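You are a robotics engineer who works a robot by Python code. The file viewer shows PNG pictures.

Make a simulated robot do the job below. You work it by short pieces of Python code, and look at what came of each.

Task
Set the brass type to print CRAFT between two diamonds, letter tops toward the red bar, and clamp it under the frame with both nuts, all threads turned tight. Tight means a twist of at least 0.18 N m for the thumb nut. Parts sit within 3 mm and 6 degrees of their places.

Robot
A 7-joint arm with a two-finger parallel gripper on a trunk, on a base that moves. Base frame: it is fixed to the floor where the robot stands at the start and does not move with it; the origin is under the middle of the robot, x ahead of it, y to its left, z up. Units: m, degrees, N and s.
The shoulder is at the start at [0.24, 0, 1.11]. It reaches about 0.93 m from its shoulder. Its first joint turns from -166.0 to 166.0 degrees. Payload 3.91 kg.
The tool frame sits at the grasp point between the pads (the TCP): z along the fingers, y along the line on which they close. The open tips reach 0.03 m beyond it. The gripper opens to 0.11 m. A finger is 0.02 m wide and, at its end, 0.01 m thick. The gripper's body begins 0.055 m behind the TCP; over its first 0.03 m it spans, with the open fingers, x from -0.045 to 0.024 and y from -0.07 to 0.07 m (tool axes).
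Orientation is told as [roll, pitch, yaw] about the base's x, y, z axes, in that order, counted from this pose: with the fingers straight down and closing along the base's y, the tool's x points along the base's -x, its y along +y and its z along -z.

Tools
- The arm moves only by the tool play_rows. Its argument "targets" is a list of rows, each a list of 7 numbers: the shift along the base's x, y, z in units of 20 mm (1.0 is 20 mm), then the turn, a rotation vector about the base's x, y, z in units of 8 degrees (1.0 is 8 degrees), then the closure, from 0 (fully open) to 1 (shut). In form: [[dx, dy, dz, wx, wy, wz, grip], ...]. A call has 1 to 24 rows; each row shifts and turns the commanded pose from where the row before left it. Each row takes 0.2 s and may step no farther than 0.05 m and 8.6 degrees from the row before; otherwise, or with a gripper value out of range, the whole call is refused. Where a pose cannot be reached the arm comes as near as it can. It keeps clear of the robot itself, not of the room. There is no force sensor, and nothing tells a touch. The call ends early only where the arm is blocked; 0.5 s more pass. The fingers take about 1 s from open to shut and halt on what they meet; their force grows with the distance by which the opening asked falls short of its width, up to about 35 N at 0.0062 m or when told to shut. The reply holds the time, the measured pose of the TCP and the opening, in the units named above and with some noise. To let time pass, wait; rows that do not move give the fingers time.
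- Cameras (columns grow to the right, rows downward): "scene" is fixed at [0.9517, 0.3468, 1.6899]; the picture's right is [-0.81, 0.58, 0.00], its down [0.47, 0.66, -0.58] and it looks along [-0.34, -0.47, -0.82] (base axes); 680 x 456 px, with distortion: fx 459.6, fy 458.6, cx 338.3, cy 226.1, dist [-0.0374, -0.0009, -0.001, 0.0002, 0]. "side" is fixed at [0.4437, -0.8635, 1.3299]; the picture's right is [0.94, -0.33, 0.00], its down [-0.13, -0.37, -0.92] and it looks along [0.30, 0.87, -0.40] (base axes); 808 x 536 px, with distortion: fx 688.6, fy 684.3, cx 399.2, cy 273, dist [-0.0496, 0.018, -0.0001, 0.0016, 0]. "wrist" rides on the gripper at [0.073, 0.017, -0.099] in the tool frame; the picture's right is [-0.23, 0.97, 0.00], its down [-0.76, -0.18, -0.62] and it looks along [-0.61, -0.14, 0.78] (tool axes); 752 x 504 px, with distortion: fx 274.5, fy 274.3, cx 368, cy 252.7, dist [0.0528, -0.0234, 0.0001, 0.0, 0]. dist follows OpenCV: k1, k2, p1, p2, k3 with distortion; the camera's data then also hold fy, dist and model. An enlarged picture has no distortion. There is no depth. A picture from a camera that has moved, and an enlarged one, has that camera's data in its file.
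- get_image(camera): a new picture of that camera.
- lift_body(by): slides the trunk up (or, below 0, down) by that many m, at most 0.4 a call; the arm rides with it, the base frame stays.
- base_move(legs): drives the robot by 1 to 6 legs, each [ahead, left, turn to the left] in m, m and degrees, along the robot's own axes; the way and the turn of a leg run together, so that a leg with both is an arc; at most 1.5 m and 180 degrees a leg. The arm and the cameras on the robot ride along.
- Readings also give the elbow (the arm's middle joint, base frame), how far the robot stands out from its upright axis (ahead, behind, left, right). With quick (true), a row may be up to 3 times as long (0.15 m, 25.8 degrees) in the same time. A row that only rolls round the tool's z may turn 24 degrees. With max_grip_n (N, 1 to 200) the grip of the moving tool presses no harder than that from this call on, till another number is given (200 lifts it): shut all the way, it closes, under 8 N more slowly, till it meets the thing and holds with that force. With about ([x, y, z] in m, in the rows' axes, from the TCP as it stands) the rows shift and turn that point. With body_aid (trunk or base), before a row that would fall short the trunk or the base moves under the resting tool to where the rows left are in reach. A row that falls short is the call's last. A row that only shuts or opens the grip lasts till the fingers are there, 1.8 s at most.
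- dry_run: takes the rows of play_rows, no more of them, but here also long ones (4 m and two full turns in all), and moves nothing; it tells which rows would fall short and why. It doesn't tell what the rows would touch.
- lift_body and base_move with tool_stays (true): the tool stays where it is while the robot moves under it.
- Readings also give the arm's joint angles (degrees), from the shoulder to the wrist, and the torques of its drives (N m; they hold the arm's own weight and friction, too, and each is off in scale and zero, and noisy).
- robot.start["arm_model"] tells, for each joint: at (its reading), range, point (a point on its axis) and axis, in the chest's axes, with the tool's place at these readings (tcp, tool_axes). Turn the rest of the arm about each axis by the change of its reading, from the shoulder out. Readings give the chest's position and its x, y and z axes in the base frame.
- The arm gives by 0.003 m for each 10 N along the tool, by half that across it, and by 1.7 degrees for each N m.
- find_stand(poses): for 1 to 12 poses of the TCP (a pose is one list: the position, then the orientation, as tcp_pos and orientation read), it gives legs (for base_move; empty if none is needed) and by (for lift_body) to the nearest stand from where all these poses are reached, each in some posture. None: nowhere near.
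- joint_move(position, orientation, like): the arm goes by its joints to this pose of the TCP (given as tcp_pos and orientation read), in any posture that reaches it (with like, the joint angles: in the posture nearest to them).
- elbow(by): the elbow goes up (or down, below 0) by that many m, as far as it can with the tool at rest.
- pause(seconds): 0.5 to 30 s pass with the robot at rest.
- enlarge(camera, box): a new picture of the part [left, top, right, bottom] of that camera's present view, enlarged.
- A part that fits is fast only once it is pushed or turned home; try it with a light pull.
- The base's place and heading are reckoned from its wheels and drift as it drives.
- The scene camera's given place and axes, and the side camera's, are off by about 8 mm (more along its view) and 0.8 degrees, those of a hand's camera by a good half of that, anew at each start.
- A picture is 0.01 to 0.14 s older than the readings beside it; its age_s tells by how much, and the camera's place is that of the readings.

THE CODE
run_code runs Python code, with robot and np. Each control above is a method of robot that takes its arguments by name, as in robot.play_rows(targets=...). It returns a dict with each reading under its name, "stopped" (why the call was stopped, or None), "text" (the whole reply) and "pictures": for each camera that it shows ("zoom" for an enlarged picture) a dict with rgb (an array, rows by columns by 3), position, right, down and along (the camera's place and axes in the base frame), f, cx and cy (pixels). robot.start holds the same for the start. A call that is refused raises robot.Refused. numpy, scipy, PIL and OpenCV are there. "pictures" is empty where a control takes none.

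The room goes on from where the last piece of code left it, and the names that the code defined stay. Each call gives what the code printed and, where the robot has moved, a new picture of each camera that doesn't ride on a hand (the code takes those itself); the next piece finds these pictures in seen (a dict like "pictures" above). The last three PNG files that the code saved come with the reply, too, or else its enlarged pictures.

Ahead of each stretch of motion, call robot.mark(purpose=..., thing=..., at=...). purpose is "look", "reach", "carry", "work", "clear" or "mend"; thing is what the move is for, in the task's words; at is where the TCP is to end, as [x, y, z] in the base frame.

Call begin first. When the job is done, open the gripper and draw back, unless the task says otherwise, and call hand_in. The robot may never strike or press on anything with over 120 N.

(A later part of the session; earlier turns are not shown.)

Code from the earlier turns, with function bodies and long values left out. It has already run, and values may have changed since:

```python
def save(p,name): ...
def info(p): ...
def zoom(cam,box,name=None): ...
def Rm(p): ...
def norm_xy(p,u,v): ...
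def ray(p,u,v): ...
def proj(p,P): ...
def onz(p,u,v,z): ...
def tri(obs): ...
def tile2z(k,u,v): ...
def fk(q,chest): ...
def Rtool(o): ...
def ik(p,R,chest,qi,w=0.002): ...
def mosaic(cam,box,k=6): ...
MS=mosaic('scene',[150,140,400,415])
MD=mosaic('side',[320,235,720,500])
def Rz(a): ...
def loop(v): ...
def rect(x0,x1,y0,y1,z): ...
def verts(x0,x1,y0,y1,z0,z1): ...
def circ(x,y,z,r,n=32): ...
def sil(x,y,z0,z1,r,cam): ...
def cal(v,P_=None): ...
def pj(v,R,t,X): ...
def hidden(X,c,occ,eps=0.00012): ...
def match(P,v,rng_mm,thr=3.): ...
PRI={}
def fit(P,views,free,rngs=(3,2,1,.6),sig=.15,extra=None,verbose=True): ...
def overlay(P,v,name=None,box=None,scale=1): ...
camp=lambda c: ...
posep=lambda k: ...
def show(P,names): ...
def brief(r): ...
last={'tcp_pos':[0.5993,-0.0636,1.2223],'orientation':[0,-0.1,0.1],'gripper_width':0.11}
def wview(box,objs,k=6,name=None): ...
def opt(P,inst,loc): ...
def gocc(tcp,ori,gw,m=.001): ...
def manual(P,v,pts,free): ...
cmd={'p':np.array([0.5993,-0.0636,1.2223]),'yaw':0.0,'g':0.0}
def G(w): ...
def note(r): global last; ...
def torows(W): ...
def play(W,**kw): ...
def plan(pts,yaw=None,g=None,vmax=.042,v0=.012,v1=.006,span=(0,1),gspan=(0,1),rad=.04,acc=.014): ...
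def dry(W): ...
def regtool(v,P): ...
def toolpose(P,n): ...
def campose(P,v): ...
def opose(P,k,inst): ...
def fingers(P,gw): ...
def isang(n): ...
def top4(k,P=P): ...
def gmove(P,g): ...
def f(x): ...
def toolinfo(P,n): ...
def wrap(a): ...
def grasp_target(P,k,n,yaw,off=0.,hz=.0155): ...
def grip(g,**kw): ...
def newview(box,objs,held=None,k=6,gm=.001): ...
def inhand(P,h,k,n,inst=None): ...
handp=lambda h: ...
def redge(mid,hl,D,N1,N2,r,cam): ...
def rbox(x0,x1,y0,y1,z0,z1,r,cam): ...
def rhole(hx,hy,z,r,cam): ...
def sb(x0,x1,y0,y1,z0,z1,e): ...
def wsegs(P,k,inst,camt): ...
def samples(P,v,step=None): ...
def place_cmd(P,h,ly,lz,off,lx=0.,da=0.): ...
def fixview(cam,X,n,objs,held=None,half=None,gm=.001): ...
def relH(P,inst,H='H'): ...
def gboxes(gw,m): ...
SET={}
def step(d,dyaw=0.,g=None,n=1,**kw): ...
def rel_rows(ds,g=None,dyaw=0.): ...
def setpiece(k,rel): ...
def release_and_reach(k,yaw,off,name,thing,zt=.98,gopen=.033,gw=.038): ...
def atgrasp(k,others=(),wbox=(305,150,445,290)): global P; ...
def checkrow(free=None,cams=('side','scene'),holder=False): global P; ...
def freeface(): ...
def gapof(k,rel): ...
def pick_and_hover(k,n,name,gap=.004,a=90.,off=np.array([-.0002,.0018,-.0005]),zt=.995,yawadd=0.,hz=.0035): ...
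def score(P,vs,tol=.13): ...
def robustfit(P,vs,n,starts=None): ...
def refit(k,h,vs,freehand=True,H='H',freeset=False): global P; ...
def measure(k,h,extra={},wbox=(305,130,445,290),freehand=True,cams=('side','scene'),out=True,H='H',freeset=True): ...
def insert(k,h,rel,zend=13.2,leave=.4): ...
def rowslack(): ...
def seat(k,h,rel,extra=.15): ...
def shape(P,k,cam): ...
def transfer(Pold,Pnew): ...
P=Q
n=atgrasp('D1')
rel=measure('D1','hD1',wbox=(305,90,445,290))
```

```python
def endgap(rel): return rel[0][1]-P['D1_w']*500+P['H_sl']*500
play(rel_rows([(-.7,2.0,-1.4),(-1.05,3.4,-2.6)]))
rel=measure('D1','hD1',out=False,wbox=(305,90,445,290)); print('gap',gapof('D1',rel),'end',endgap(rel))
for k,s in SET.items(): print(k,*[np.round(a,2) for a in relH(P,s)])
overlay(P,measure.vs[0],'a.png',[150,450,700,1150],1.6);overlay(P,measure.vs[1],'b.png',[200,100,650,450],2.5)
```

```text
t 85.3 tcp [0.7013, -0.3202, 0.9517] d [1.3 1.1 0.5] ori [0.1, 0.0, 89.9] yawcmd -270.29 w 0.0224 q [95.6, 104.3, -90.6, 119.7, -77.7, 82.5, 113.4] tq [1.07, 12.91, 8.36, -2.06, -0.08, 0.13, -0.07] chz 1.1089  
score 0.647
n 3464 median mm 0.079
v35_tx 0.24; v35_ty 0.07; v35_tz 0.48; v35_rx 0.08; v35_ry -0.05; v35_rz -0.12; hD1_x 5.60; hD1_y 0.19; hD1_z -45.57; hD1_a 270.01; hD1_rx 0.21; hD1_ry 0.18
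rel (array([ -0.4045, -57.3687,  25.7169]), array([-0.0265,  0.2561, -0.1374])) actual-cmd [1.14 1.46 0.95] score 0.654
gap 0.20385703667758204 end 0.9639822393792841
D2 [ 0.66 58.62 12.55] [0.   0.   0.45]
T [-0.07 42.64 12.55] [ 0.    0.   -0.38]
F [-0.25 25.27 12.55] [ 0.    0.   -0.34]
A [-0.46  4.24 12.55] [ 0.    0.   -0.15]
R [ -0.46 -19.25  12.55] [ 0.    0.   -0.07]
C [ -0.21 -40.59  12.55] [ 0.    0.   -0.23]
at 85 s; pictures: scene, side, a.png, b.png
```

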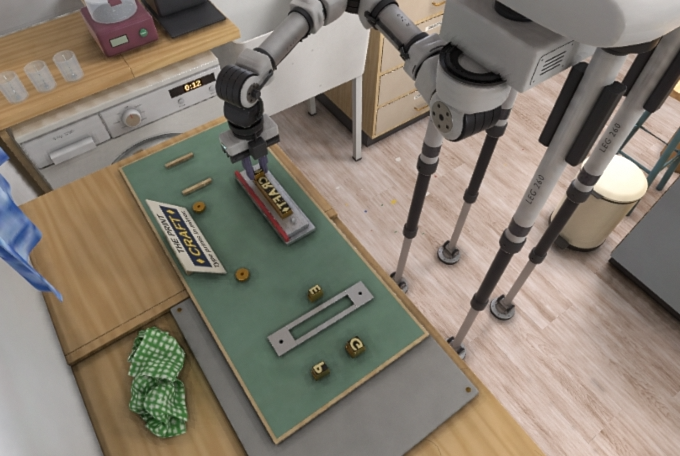

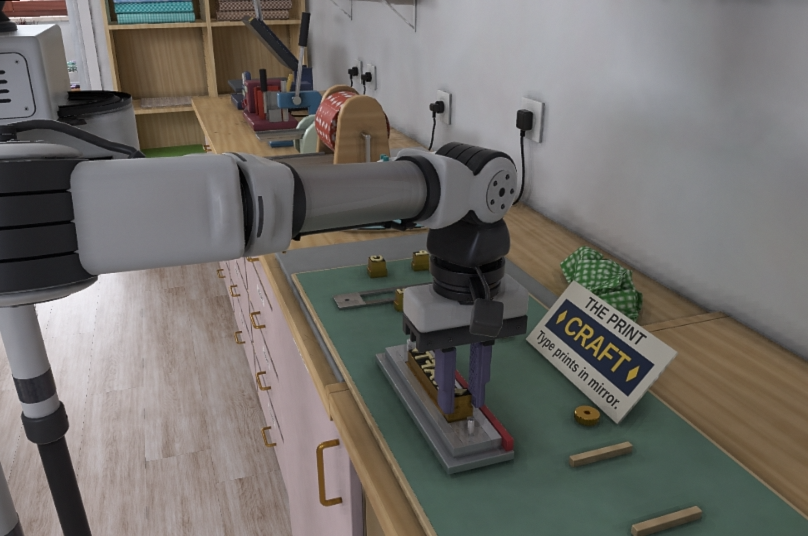

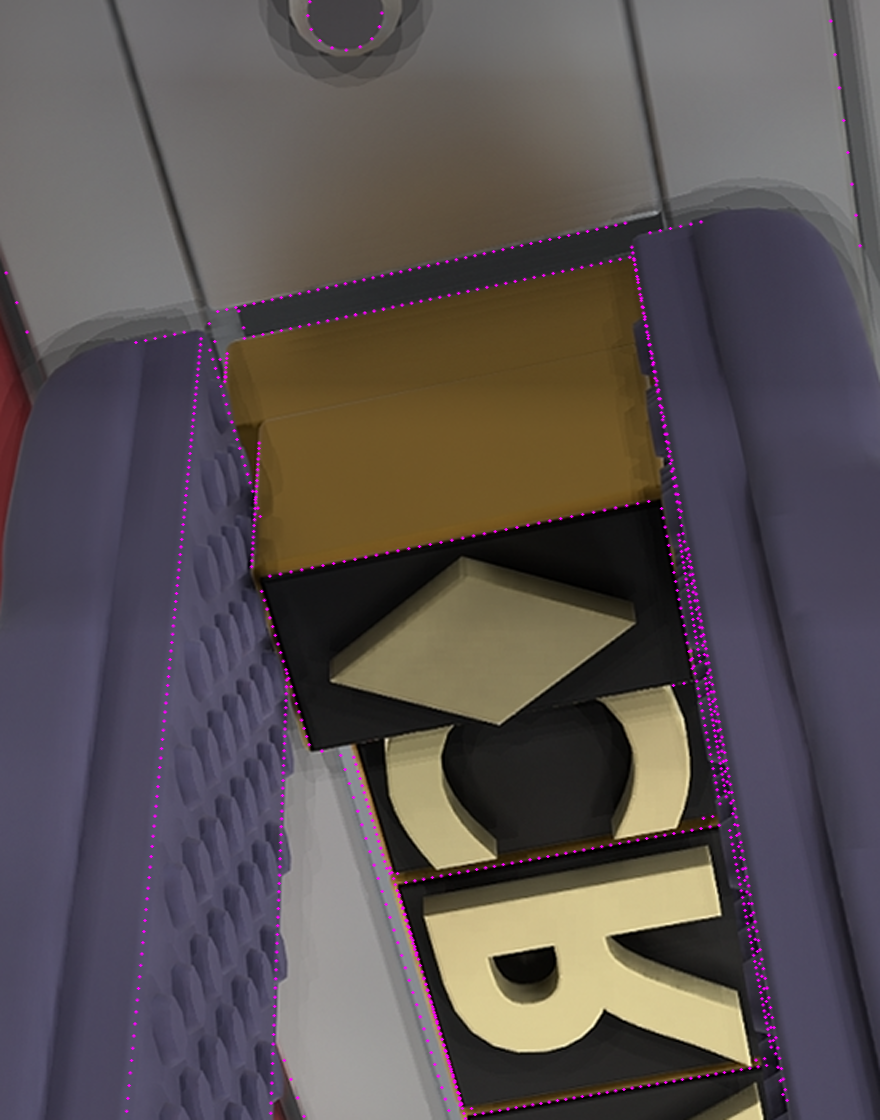

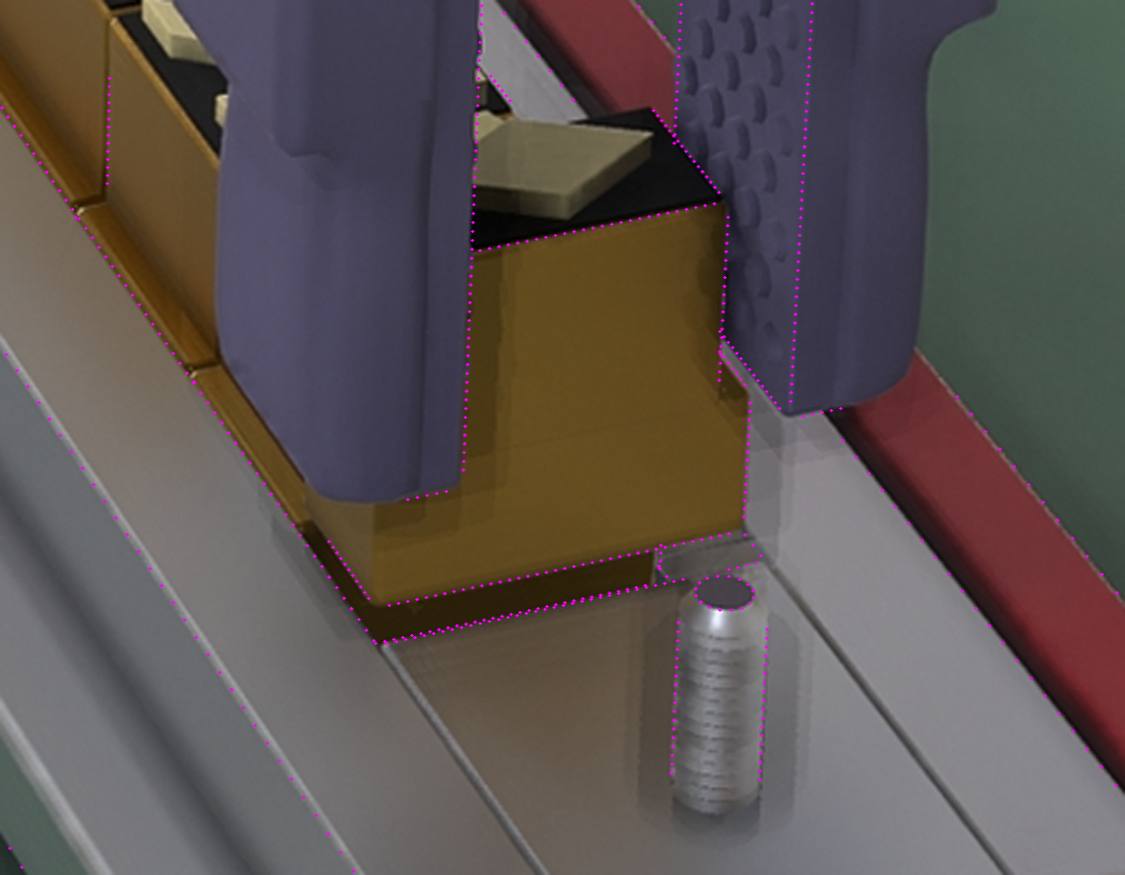

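```python
play(rel_rows([(.45,.25,-1.2),(.5,.3,-3.6)]))
rel=measure('D1','hD1',out=False,wbox=(305,90,445,290)); print('gap',gapof('D1',rel),'end',endgap(rel))
if rel[0][2]<23.2:
    dx=-rel[0][0]*.7; dz=12.55-rel[0][2]; dy=(gapof('D1',rel)-endgap(rel))/2*.5+.2
    play(rel_rows([(dx,dy,dz*.35),(dx,dy,dz*.75),(dx,dy,dz-.7)]))
    rel=measure('D1','hD1',out=False,wbox=(305,90,445,290)); print('gap',gapof('D1',rel),'end',endgap(rel))
overlay(P,measure.vs[0],'a.png',[150,450,700,1150],1.6);overlay(P,measure.vs[1],'b.png',[200,100,650,450],2.5)
```

```text
t 86.1 tcp [0.7024, -0.3193, 0.949] d [1.9 1.7 1.4] ori [0.2, 0.1, 89.9] yawcmd -270.29 w 0.0224 q [95.5, 104.2, -91.0, 119.7, -78.0, 82.3, 113.5] tq [1.6, 12.66, 8.66, -1.36, 0.03, -0.02, -0.09] chz 1.109  
score 0.651
n 3339 median mm 0.074
v36_tx 0.58; v36_ty -0.13; v36_tz -0.02; v36_rx 0.11; v36_ry -0.03; v36_rz -0.13; hD1_x 5.68; hD1_y 0.12; hD1_z -45.63; hD1_a 270.01; hD1_rx 0.06; hD1_ry 0.09
rel (array([  0.4245, -57.0938,  22.5631]), array([-0.038 ,  0.1554, -0.1208])) actual-cmd [1.44 1.44 1.45] score 0.656
gap -0.09187638417137922 end 1.238913824234082
t 87.0 tcp [0.701, -0.3192, 0.9389] d [0.8 1.9 2. ] ori [0.0, 0.1, 89.9] yawcmd -270.29 w 0.0224 q [95.5, 103.5, -92.2, 120.2, -79.4, 81.4, 113.8] tq [1.62, 12.82, 7.46, -0.64, 0.43, 0.2, -0.05] chz 1.109  
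score 0.634
n 3055 median mm 0.075
v37_tx 0.58; v37_ty -0.08; v37_tz 0.66; v37_rx 0.09; v37_ry 0.06; v37_rz -0.04; hD1_x 5.63; hD1_y 0.12; hD1_z -45.72; hD1_a 269.95; hD1_rx 0.12; hD1_ry 0.37
rel (array([ -0.2544, -57.1127,  12.3835]), array([-0.3056,  0.1752, -0.1672])) actual-cmd [1.03 1.59 2.08] score 0.642
gap 0.05093109087348946 end 1.219963085176019
at 87 s; pictures: scene, side, a.png, b.png
```

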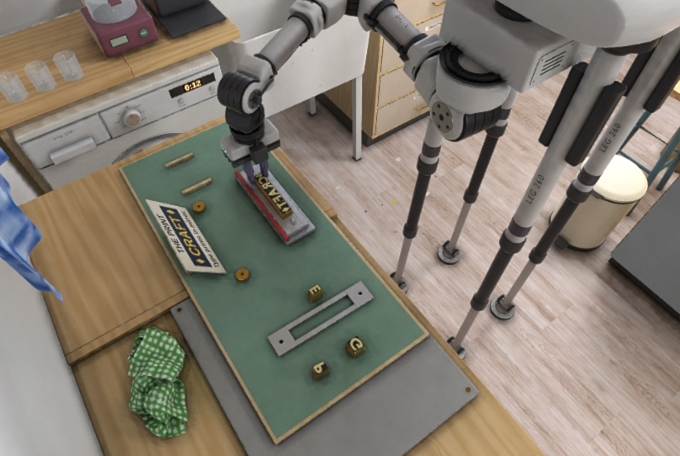

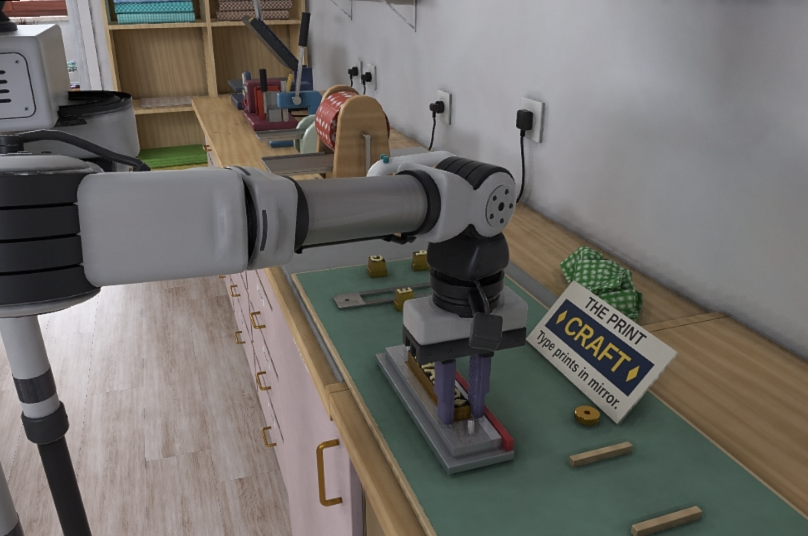

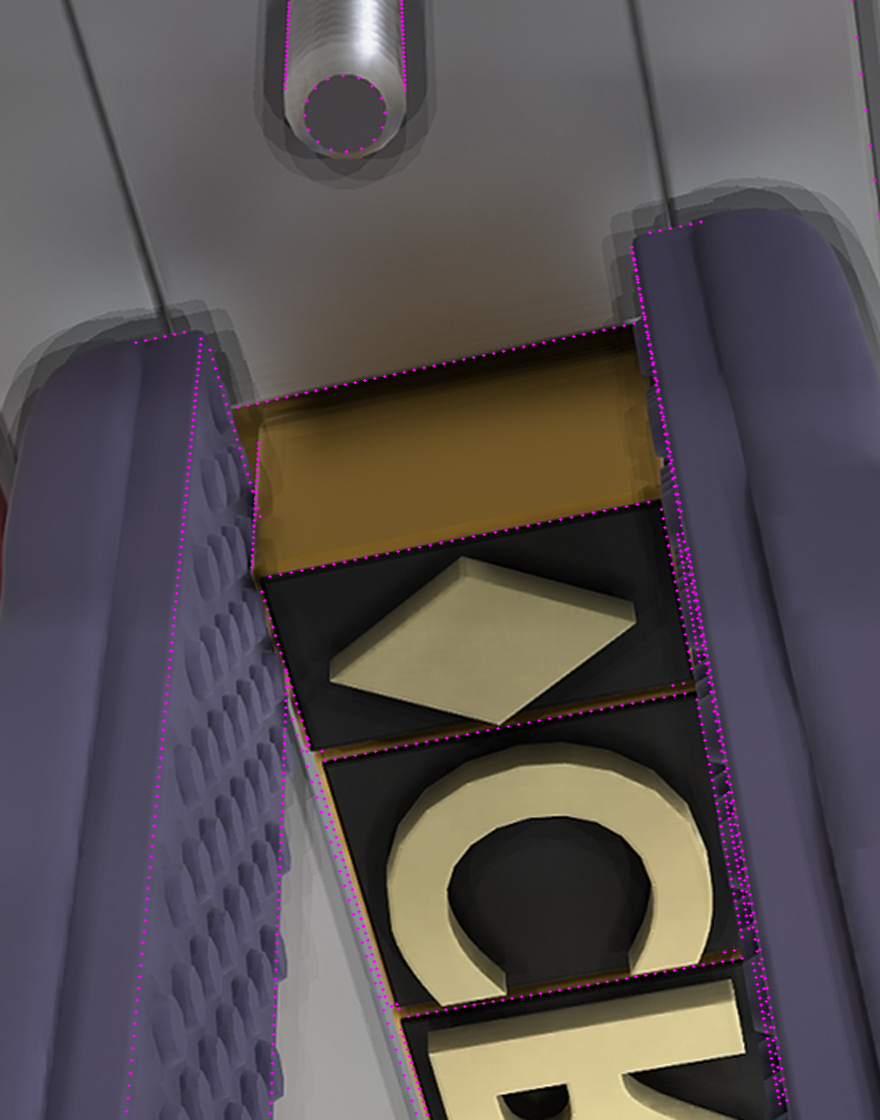

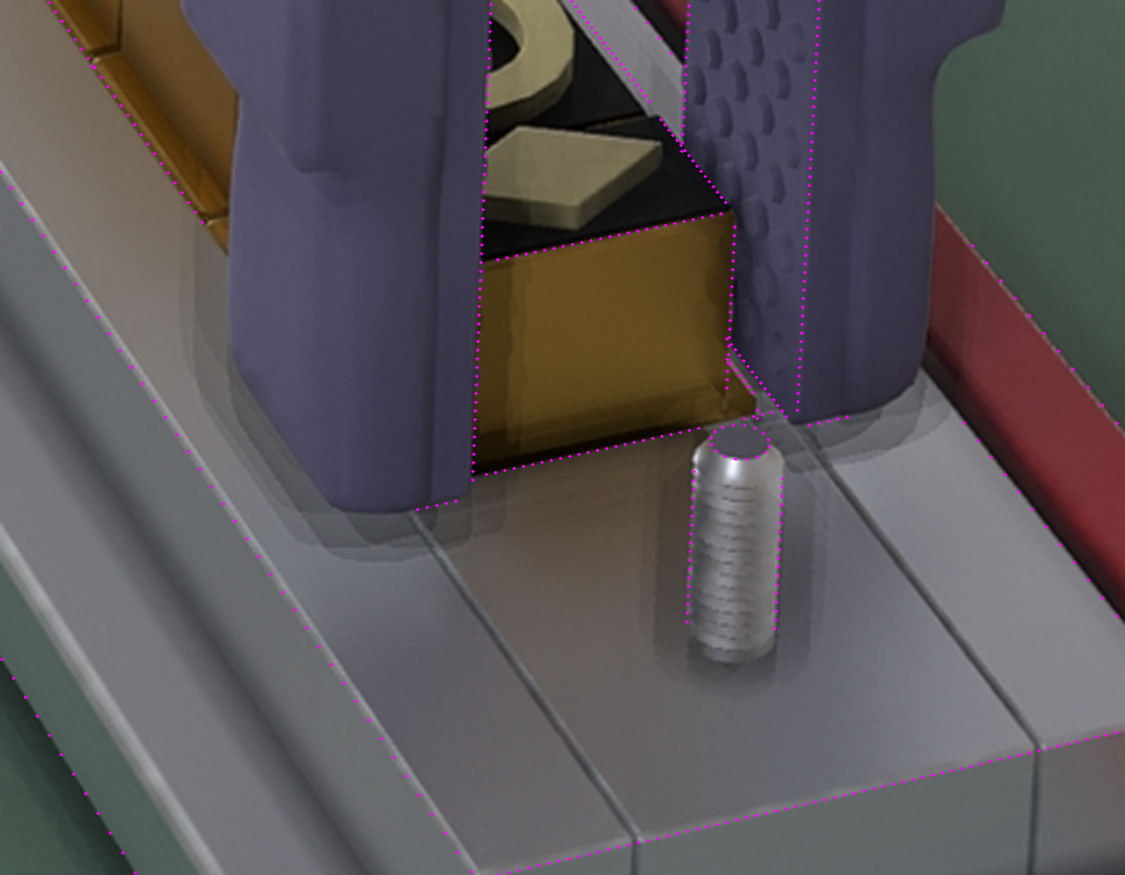

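```python
setpiece('D1',rel)
OFF=np.array([.0000,.0018,.0003])
robot.mark(purpose='clear',thing='second diamond',at=(cmd['p']+[0,0,.04]).tolist())
grip(G(.033))
R,t=opose(P,'Fr','Fr'); p=t+R@[0,.016,.0028+.030]-OFF; c=cmd['p'].copy(); print(p)
W=plan([[c[0],c[1],.992],[p[0],p[1],.985],p],yaw=P['Fr_a']-90,g=G(.056),v0=.008,v1=.003,span=(.1,.8),gspan=(.15,.6),rad=.025); print(len(W),dry(W))
robot.mark(purpose='reach',thing='frame',at=(p-[0,0,.002]).tolist())
play(W)
v=newview([240,40,500,300],{'Fr':'Fr','E':'E'},k=4); n=v['id']
vs=[v,fixview('side',p-[0,0,.02],n,{'Fr':'Fr','E':'E'}),fixview('scene',p-[0,0,.02],n,{'Fr':'Fr','E':'E'})]
P=robustfit(P,vs[:2],n)
tt,e,tip=toolinfo(P,n); Rt,_=toolpose(P,n); print('tips in frame frame',np.round(R.T@(tt+Rt@[0,0,.03]-t)*1000,2),e,'actual-cmd',np.round((tt-cmd['p'])*1000,2))
for u,nm in zip(vs,('a.png','b.png','c.png')): overlay(P,u,nm)
```

```text
t 87.9 tcp [0.7008, -0.3191, 0.9371] d [0.6 2.  0.2] ori [0.0, 0.1, 89.9] yawcmd -270.29 w 0.0325 q [95.5, 103.4, -92.4, 120.3, -79.5, 81.2, 113.9] tq [1.48, 12.55, 8.19, -1.02, -0.12, 0.0, -0.09] chz 1.1089  
[0.7824 0.0298 0.9133]
17 every row is in reach
t 91.7 tcp [0.7821, 0.0334, 0.9136] d [-0.3  3.6  0.3] ori [0.0, 0.0, 178.9] yawcmd -181.31 w 0.0561 q [43.2, 99.5, -94.5, 116.5, -83.4, 81.9, 73.5] tq [1.65, 13.59, 8.77, -0.93, -0.17, -0.04, -0.07] chz 1.1091  
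score 0.754
tips in frame frame [-1.63 15.97  2.72] [  0.0095  -0.1071 179.0583] actual-cmd [0.06 3.44 0.22]
at 92 s; pictures: scene, side, a.png, b.png, c.png
```

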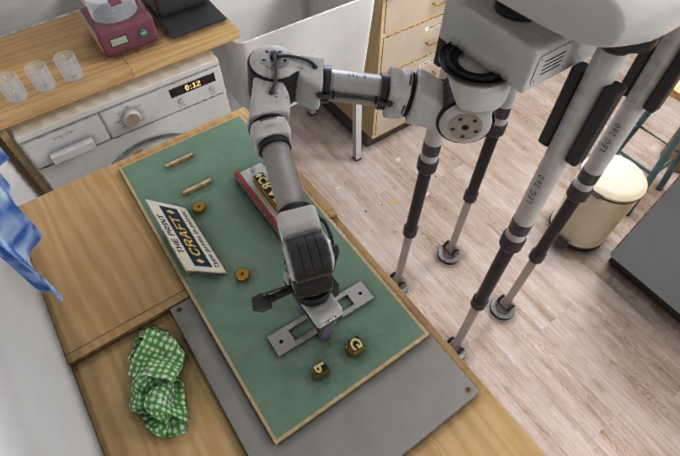

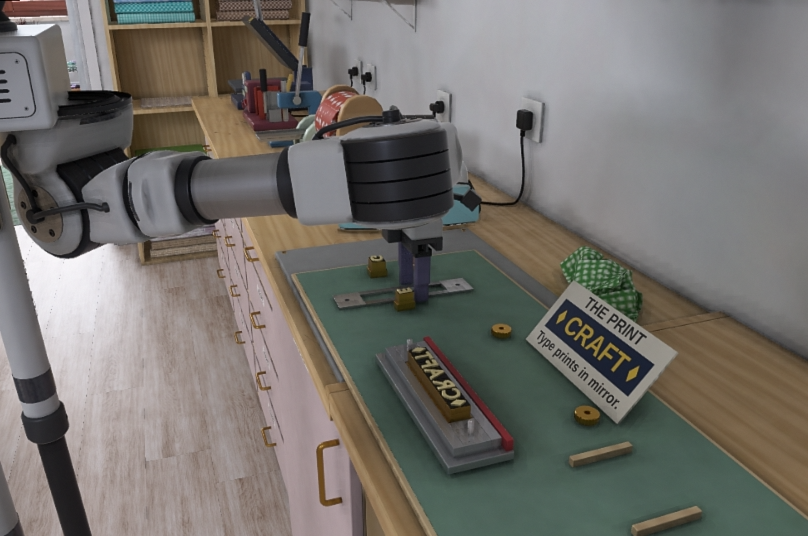

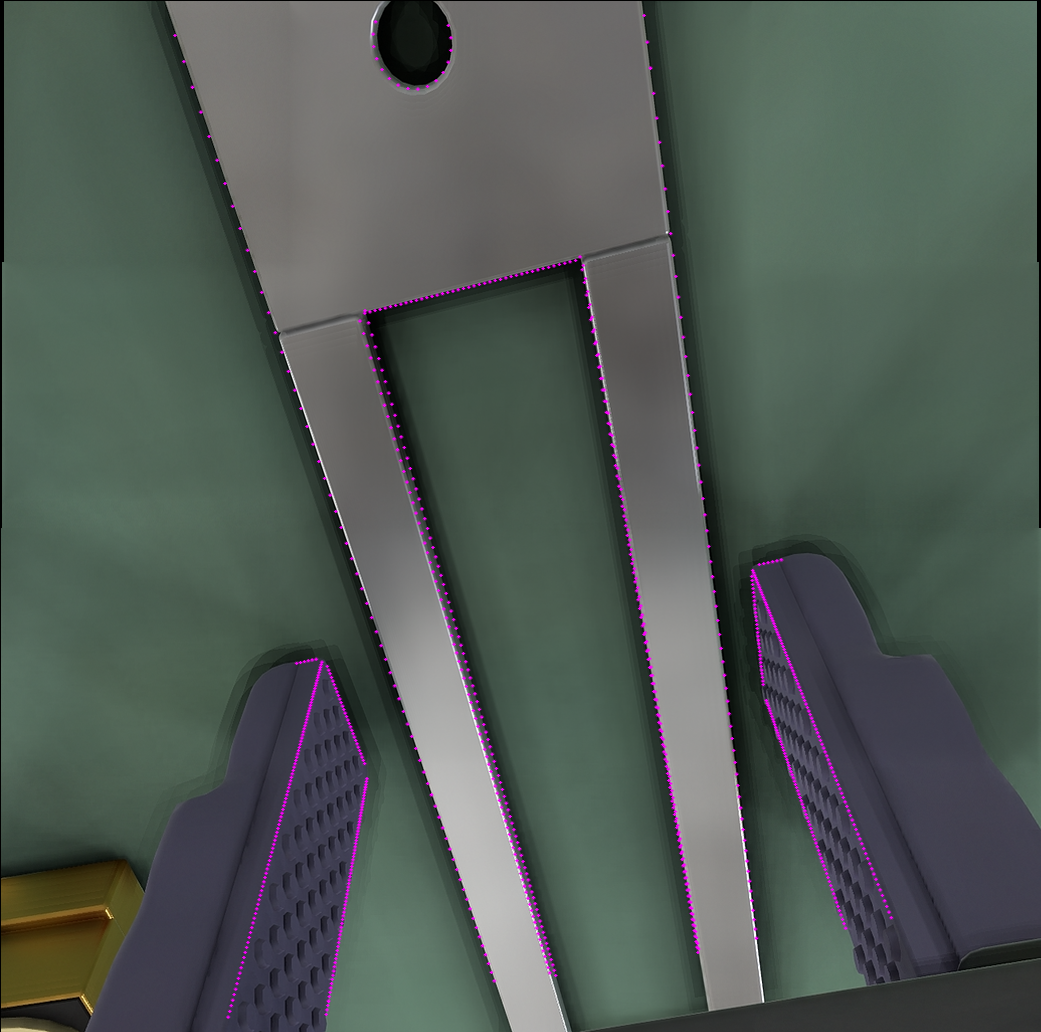

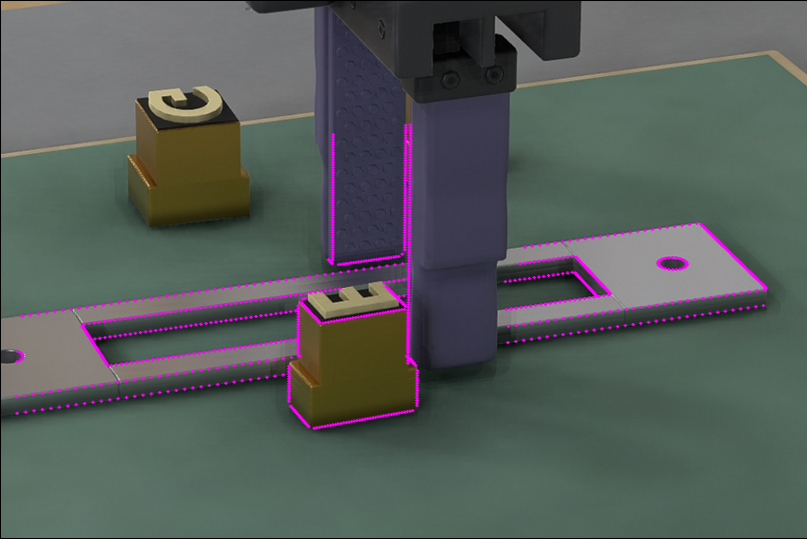

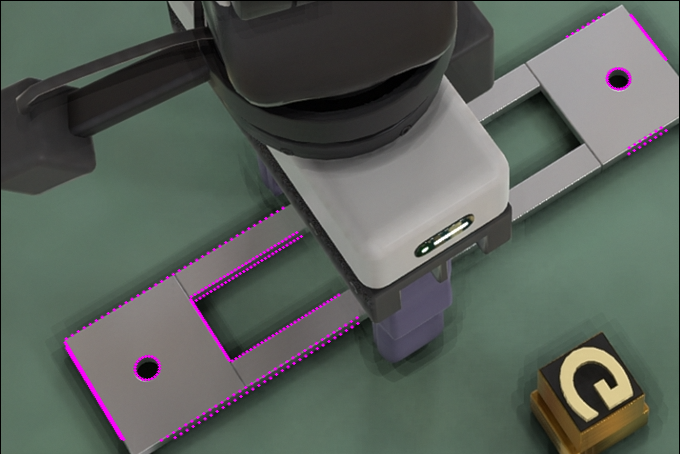

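```python
play(rel_rows([(0,-1.6,-2.0)],g=G(.050),dyaw=-.35))
grip(1.0,max_grip_n=30)
P.update(Frb_x=P['Fr_x'],Frb_y=P['Fr_y'],Frb_a=P['Fr_a'])
v=newview([265,10,480,300],{'Fr':'Frb'},k=6); n=v['id']
p=cmd['p']
vs=[v,fixview('side',p-[0,0,.02],n,{'Fr':'Frb','E':'E'},half=(80,45)),fixview('scene',opt(P,'Fr',(0,0,0)),n,{'Fr':'Frb','G':'G'},half=(62,45))]
vs[2]['skip']=('fg',)
Q=fit(P,vs,camp(n)+[n+'_gw']+posep('Frb'),rngs=(1.5,1,.6,.4))
FD=['Fr_w','Fr_sw','Fr_sl','Fr_hr','Fr_t','Fr_r']
Q=fit(Q,vs+[MS,MD],camp(n)+[n+'_gw']+posep('Frb')+FD,rngs=(.5,.35,.3)); P=Q
show(P,camp(n)+posep('Frb')+FD); inhand(P,'hFr','Fr',n,'Frb'); show(P,handp('hFr')); print(toolinfo(P,n))
FRV=vs
overlay(P,v,'a.png',[200,0,1150,1000],1.3); overlay(P,vs[1],'b.png')
```

```text
t 92.5 tcp [0.781, 0.0316, 0.9126] d [-1.4  3.4  1.3] ori [0.1, -0.1, 178.5] yawcmd -181.66 w 0.0524 q [43.4, 99.5, -94.6, 116.7, -83.5, 81.8, 74.0] tq [1.16, 13.56, 8.4, -1.01, -0.07, 0.11, -0.09] chz 1.1091  
t 93.5 tcp [0.782, 0.0316, 0.9122] d [-0.4  3.4  0.9] ori [0.1, -0.1, 178.5] yawcmd -181.66 w 0.0436 q [43.4, 99.4, -94.7, 116.7, -83.6, 81.7, 74.0] tq [1.01, 13.71, 8.64, -0.97, -0.09, 0.08, -0.01] chz 1.1091  
n 2629 median mm 0.071
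n 10020 median mm 0.062
v39_tx 0.01; v39_ty 0.16; v39_tz -0.22; v39_rx 0.02; v39_ry -0.04; v39_rz -0.05; Frb_x 766.44; Frb_y 32.14; Frb_a -91.31; Fr_w 44.01; Fr_sw 24.77; Fr_sl 131.75; Fr_hr 3.73; Fr_t 4.59; Fr_r 0.25
hFr_x 15.23; hFr_y 0.10; hFr_z -30.60; hFr_a 90.16; hFr_rx 0.00; hFr_ry 0.00
(array([0.7817, 0.0319, 0.9114]), array([  0.0418,  -0.058 , 178.5259]), array([0.7817, 0.0318, 0.8874]))
at 94 s; pictures: scene, side, a.png, b.png
```

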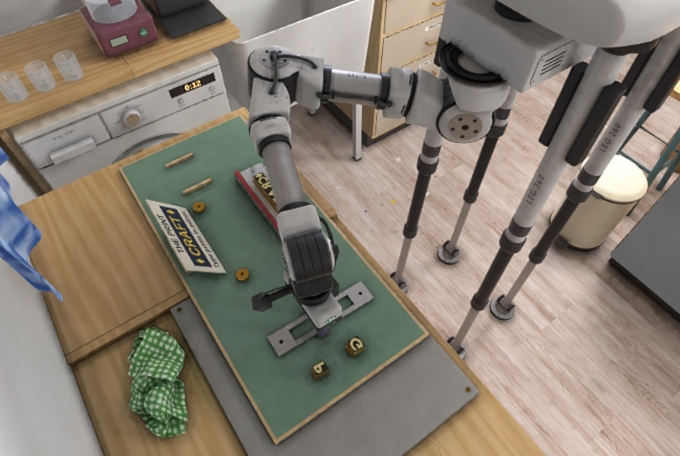

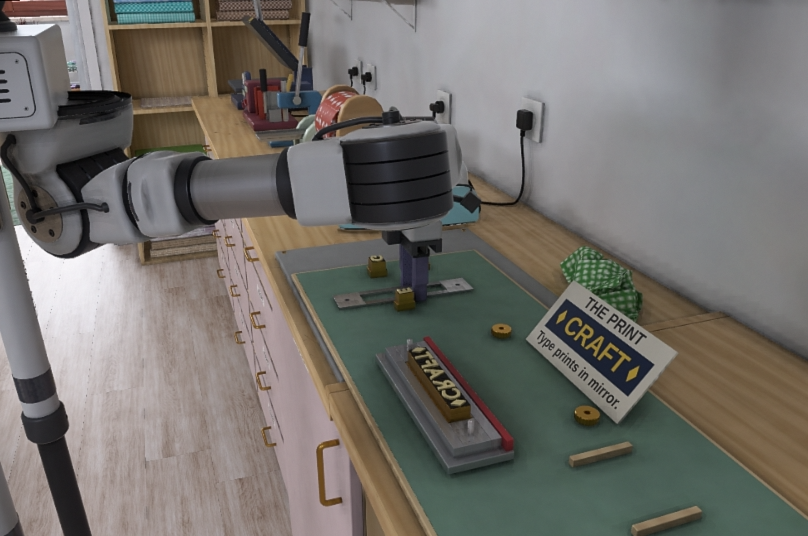

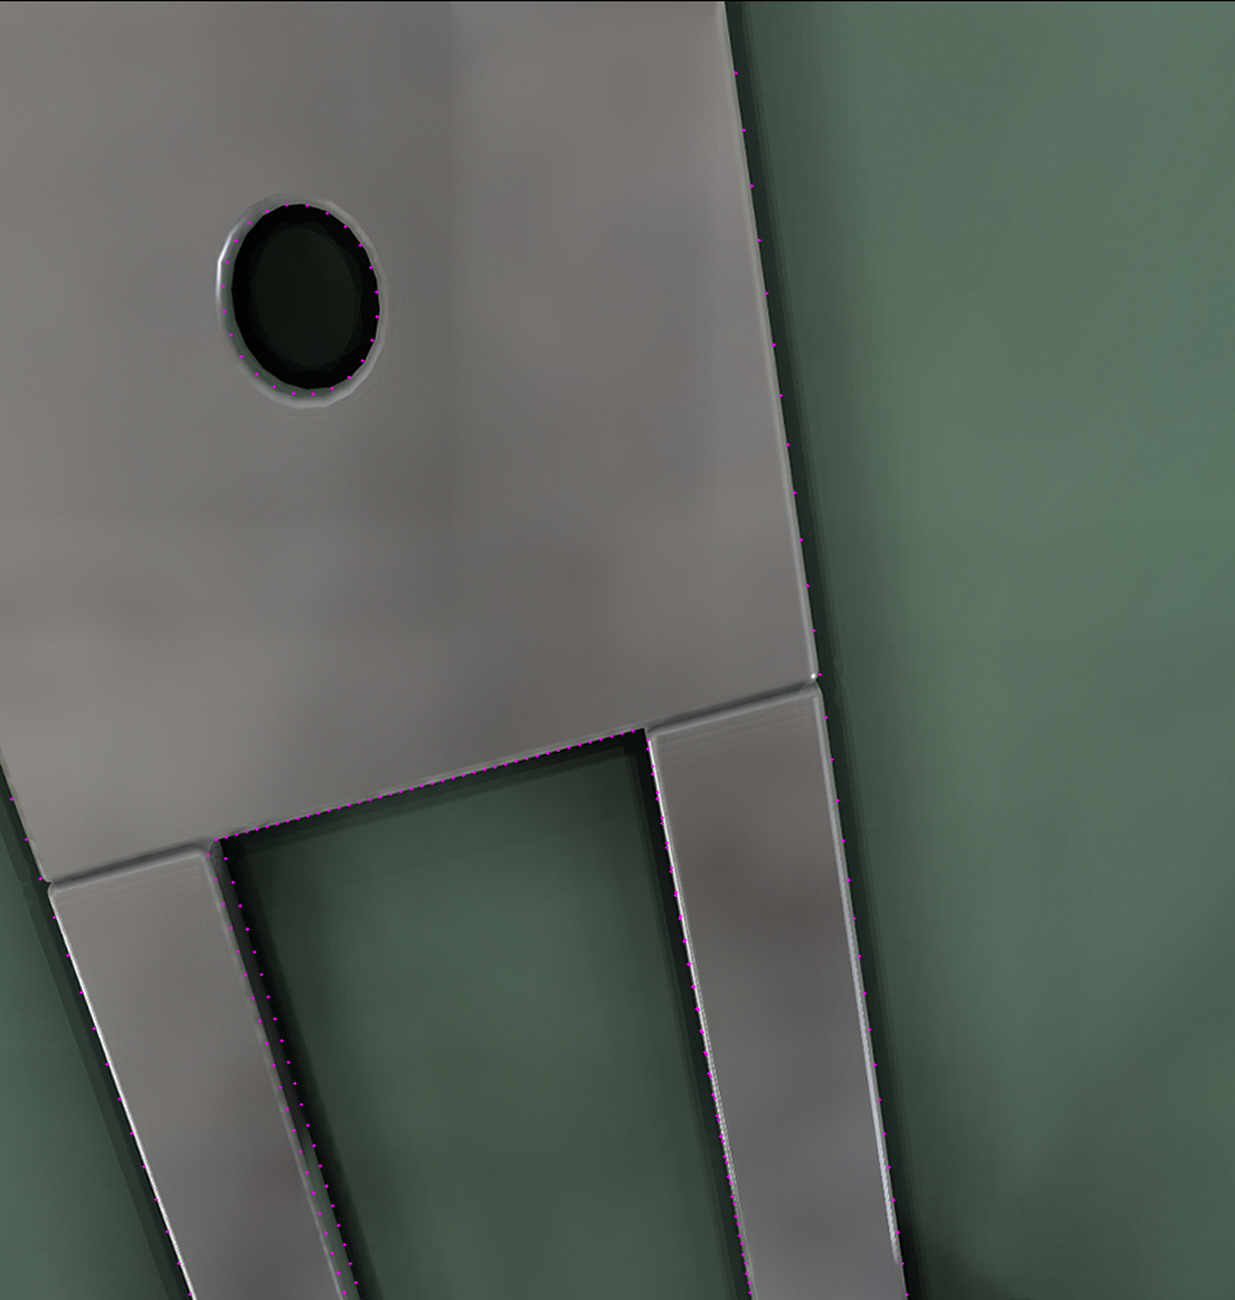

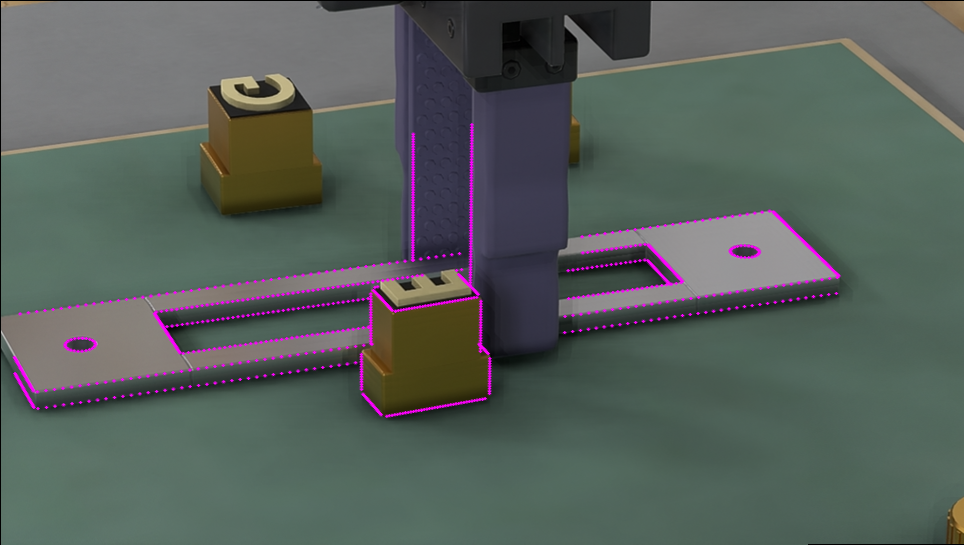

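```python
checkrow(free=['D1','C'],cams=('side',))
p,y=place_cmd(P,'hFr',0.,.0475,np.array([.0003,.0022,.0003])); y-=.3; c=cmd['p'].copy(); print(p,y)
W=plan([[c[0],c[1],.99],[p[0],p[1],.99],p],yaw=y,v0=.006,v1=.003,span=(.17,.85),rad=.022,vmax=.035,acc=.011); print(len(W),dry(W))
robot.mark(purpose='carry',thing='frame',at=(p-[0,0,.022]).tolist())
play(W)
def measureF(out=True,tight=True):
    global P
    objs={'H':'H',**SET}
    v=newview([265,10,480,300],objs,held=('Fr','hFr')); n=v['id']; X=opt(P,'H',(0,0,.04))
    vs=[v,fixview('side',X,n,objs,('Fr','hFr'),half=(75,75)),fixview('scene',X,n,objs,('Fr','hFr'),half=(56,55))]
    vs[2]['skip']=('fg',); measure.vs=vs
    return refitF(out)
def refitF(out=True):
    global P
    vs=measure.vs; n=vs[0]['id']
    Q=robustfit(P,vs,n,starts=[(0,0,0),(1.3,0,.5),(-1.,0,.5),(.5,1.3,.5),(.5,-1.3,.5)])
    for q in handp('hFr'): PRI[q]=(Q[q],1. if isang(q) else .001)
    P=fit(Q,vs,camp(n)+[n+'_gw']+handp('hFr'),rngs=(1,.7,.5,.35,.3))
    show(P,camp(n)+handp('hFr')); rel=relH(P,(n,'hFr')); print('rel',rel,'actual-cmd',np.round((toolpose(P,n)[1]-cmd['p'])*1000,2),'score',round(score(P,vs),3))
    RH,tH=opose(P,None,'H')
    for s in(1,-1): print('hole',s,np.round(RH.T@(opt(P,(n,'hFr'),(0,s*P['H_sd']/2,0))-opt(P,'H',(0,s*P['H_sd']/2,0)))*1000,2))
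    if out:
        overlay(P,vs[0],'a.png',[150,0,1200,1400]); overlay(P,vs[1],'b.png',None,1.2); overlay(P,vs[2],'c.png',None,1.5)
    return rel
rel=measureF()
```

```text
n 1412 median mm 0.076
D2 [ 0.68 58.67 12.55] [0.   0.   0.45]
T [-0.06 42.66 12.55] [ 0.    0.   -0.37]
F [-0.19 25.32 12.55] [ 0.    0.   -0.34]
A [-0.23  4.28 12.55] [ 0.    0.   -0.19]
R [ -0.38 -19.2   12.55] [ 0.    0.   -0.12]
C [ -0.77 -40.92  12.55] [ 0.    0.   -0.37]
D1 [ -0.78 -57.6   12.55] [ 0.    0.   -0.45]
[ 0.7011 -0.2437  0.9586] -90.5512932117969
18 every row is in reach
t 97.6 tcp [0.7012, -0.2416, 0.9606] d [0.1 2.1 2. ] ori [-0.1, -0.1, -90.5] yawcmd -90.55 w 0.0436 q [88.8, 92.3, -81.7, 127.0, -83.2, 95.4, -50.6] tq [1.65, 12.74, 8.96, -0.93, -0.14, 0.02, -0.01] chz 1.1066  
score 0.623
n 5162 median mm 0.087
v40_tx 0.86; v40_ty 0.09; v40_tz -0.02; v40_rx 0.05; v40_ry -0.06; v40_rz -0.12; hFr_x 15.29; hFr_y 0.09; hFr_z -30.81; hFr_a 90.27; hFr_rx -0.23; hFr_ry 0.01
rel (array([ 1.0372,  0.044 , 47.9216]), array([-0.0425,  0.2763, -0.3603])) actual-cmd [1.5  2.33 0.92] score 0.634
hole 1 [ 1.59  0.04 47.86]
hole -1 [ 0.48  0.05 47.99]
at 98 s; pictures: scene, side, a.png, b.png, c.png
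```

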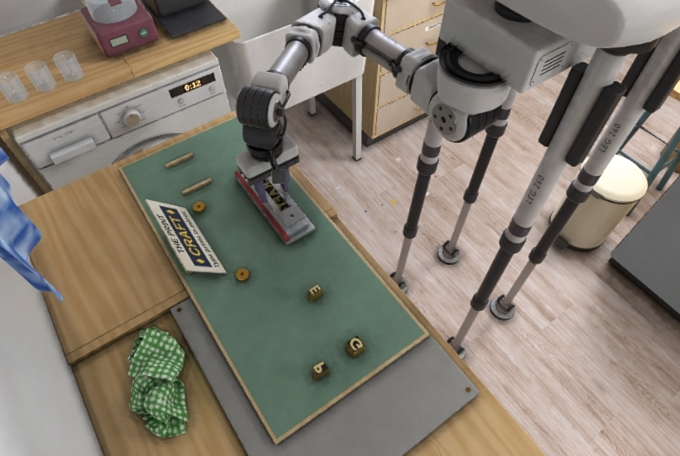

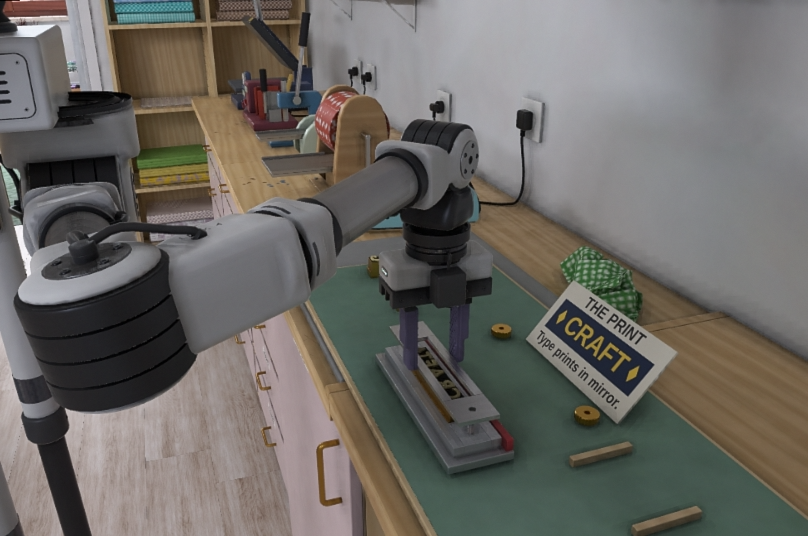

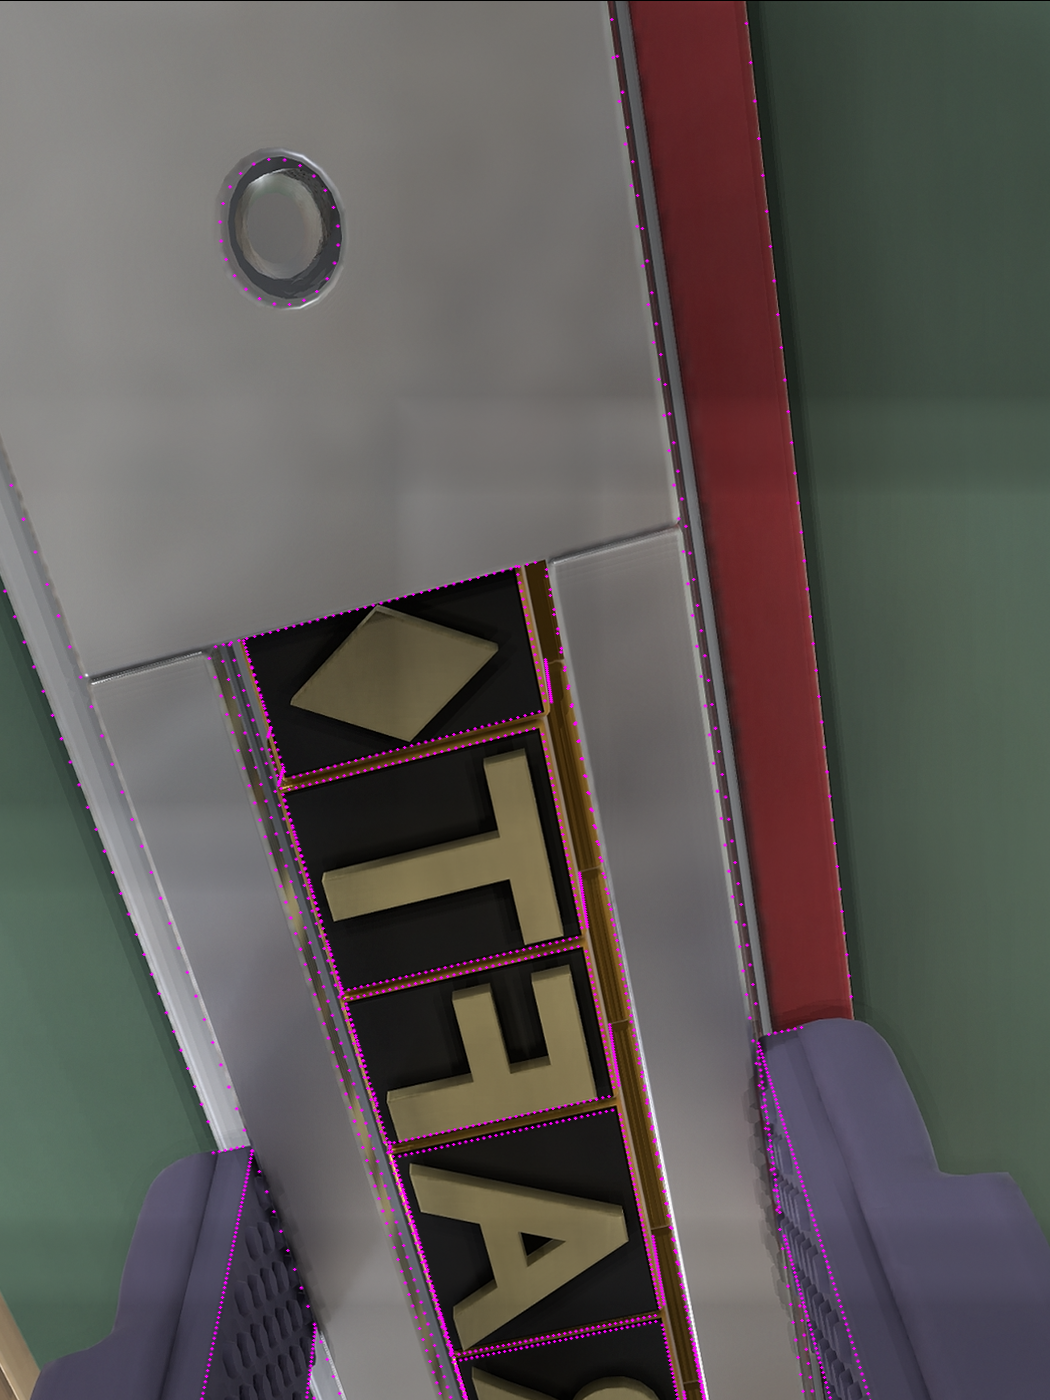

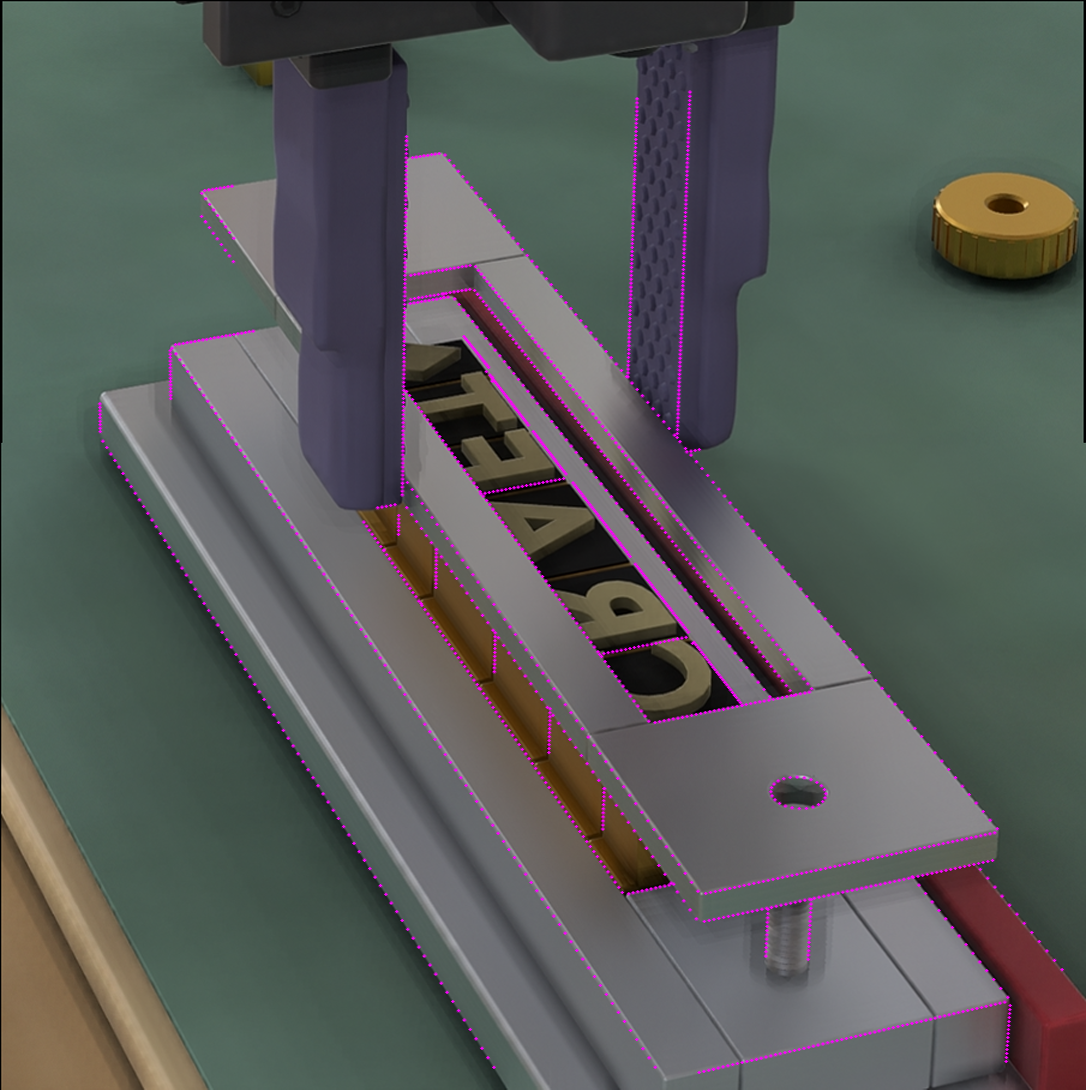

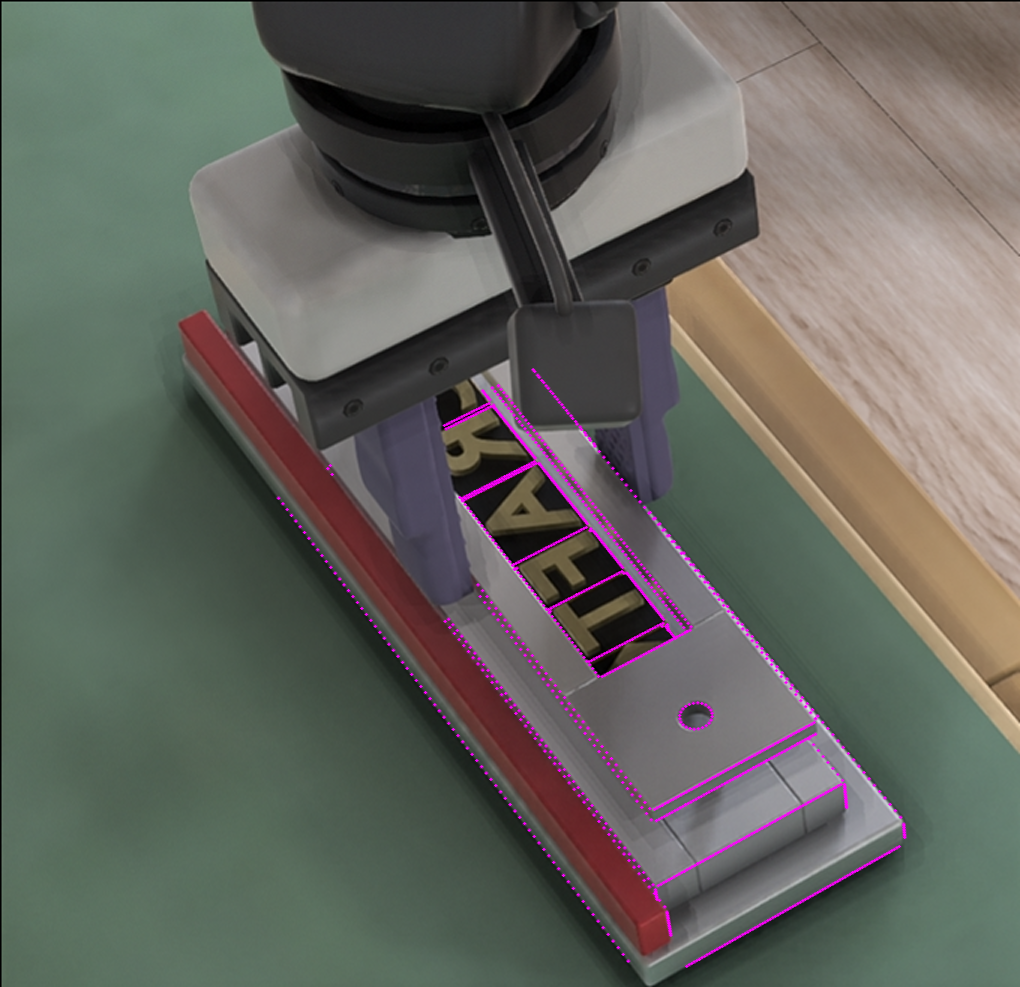

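```python
play(rel_rows([(-.7,.1,-3.5),(-1.05,.3,-6.3)],dyaw=.1))
rel=measureF()
```

```text
t 98.3 tcp [0.7005, -0.2419, 0.9529] d [0.5 1.5 0.6] ori [0.0, -0.1, -90.1] yawcmd -90.45 w 0.0436 q [89.1, 91.8, -82.5, 127.4, -84.0, 95.0, -51.1] tq [1.73, 12.41, 8.56, -0.81, -0.13, -0.04, -0.14] chz 1.1066  
score 0.661
n 4836 median mm 0.077
v41_tx 0.92; v41_ty 0.65; v41_tz 0.77; v41_rx -0.09; v41_ry 0.10; v41_rz -0.12; hFr_x 15.30; hFr_y 0.13; hFr_z -30.76; hFr_a 90.26; hFr_rx -0.07; hFr_ry 0.17
rel (array([-0.2618,  0.5765, 41.8587]), array([-0.0014,  0.2056,  0.1548])) actual-cmd [1.11 2.64 1.08] score 0.664
hole 1 [-0.5   0.58 41.86]
hole -1 [-0.02  0.58 41.86]
at 98 s; pictures: scene, side, a.png, b.png, c.png
```

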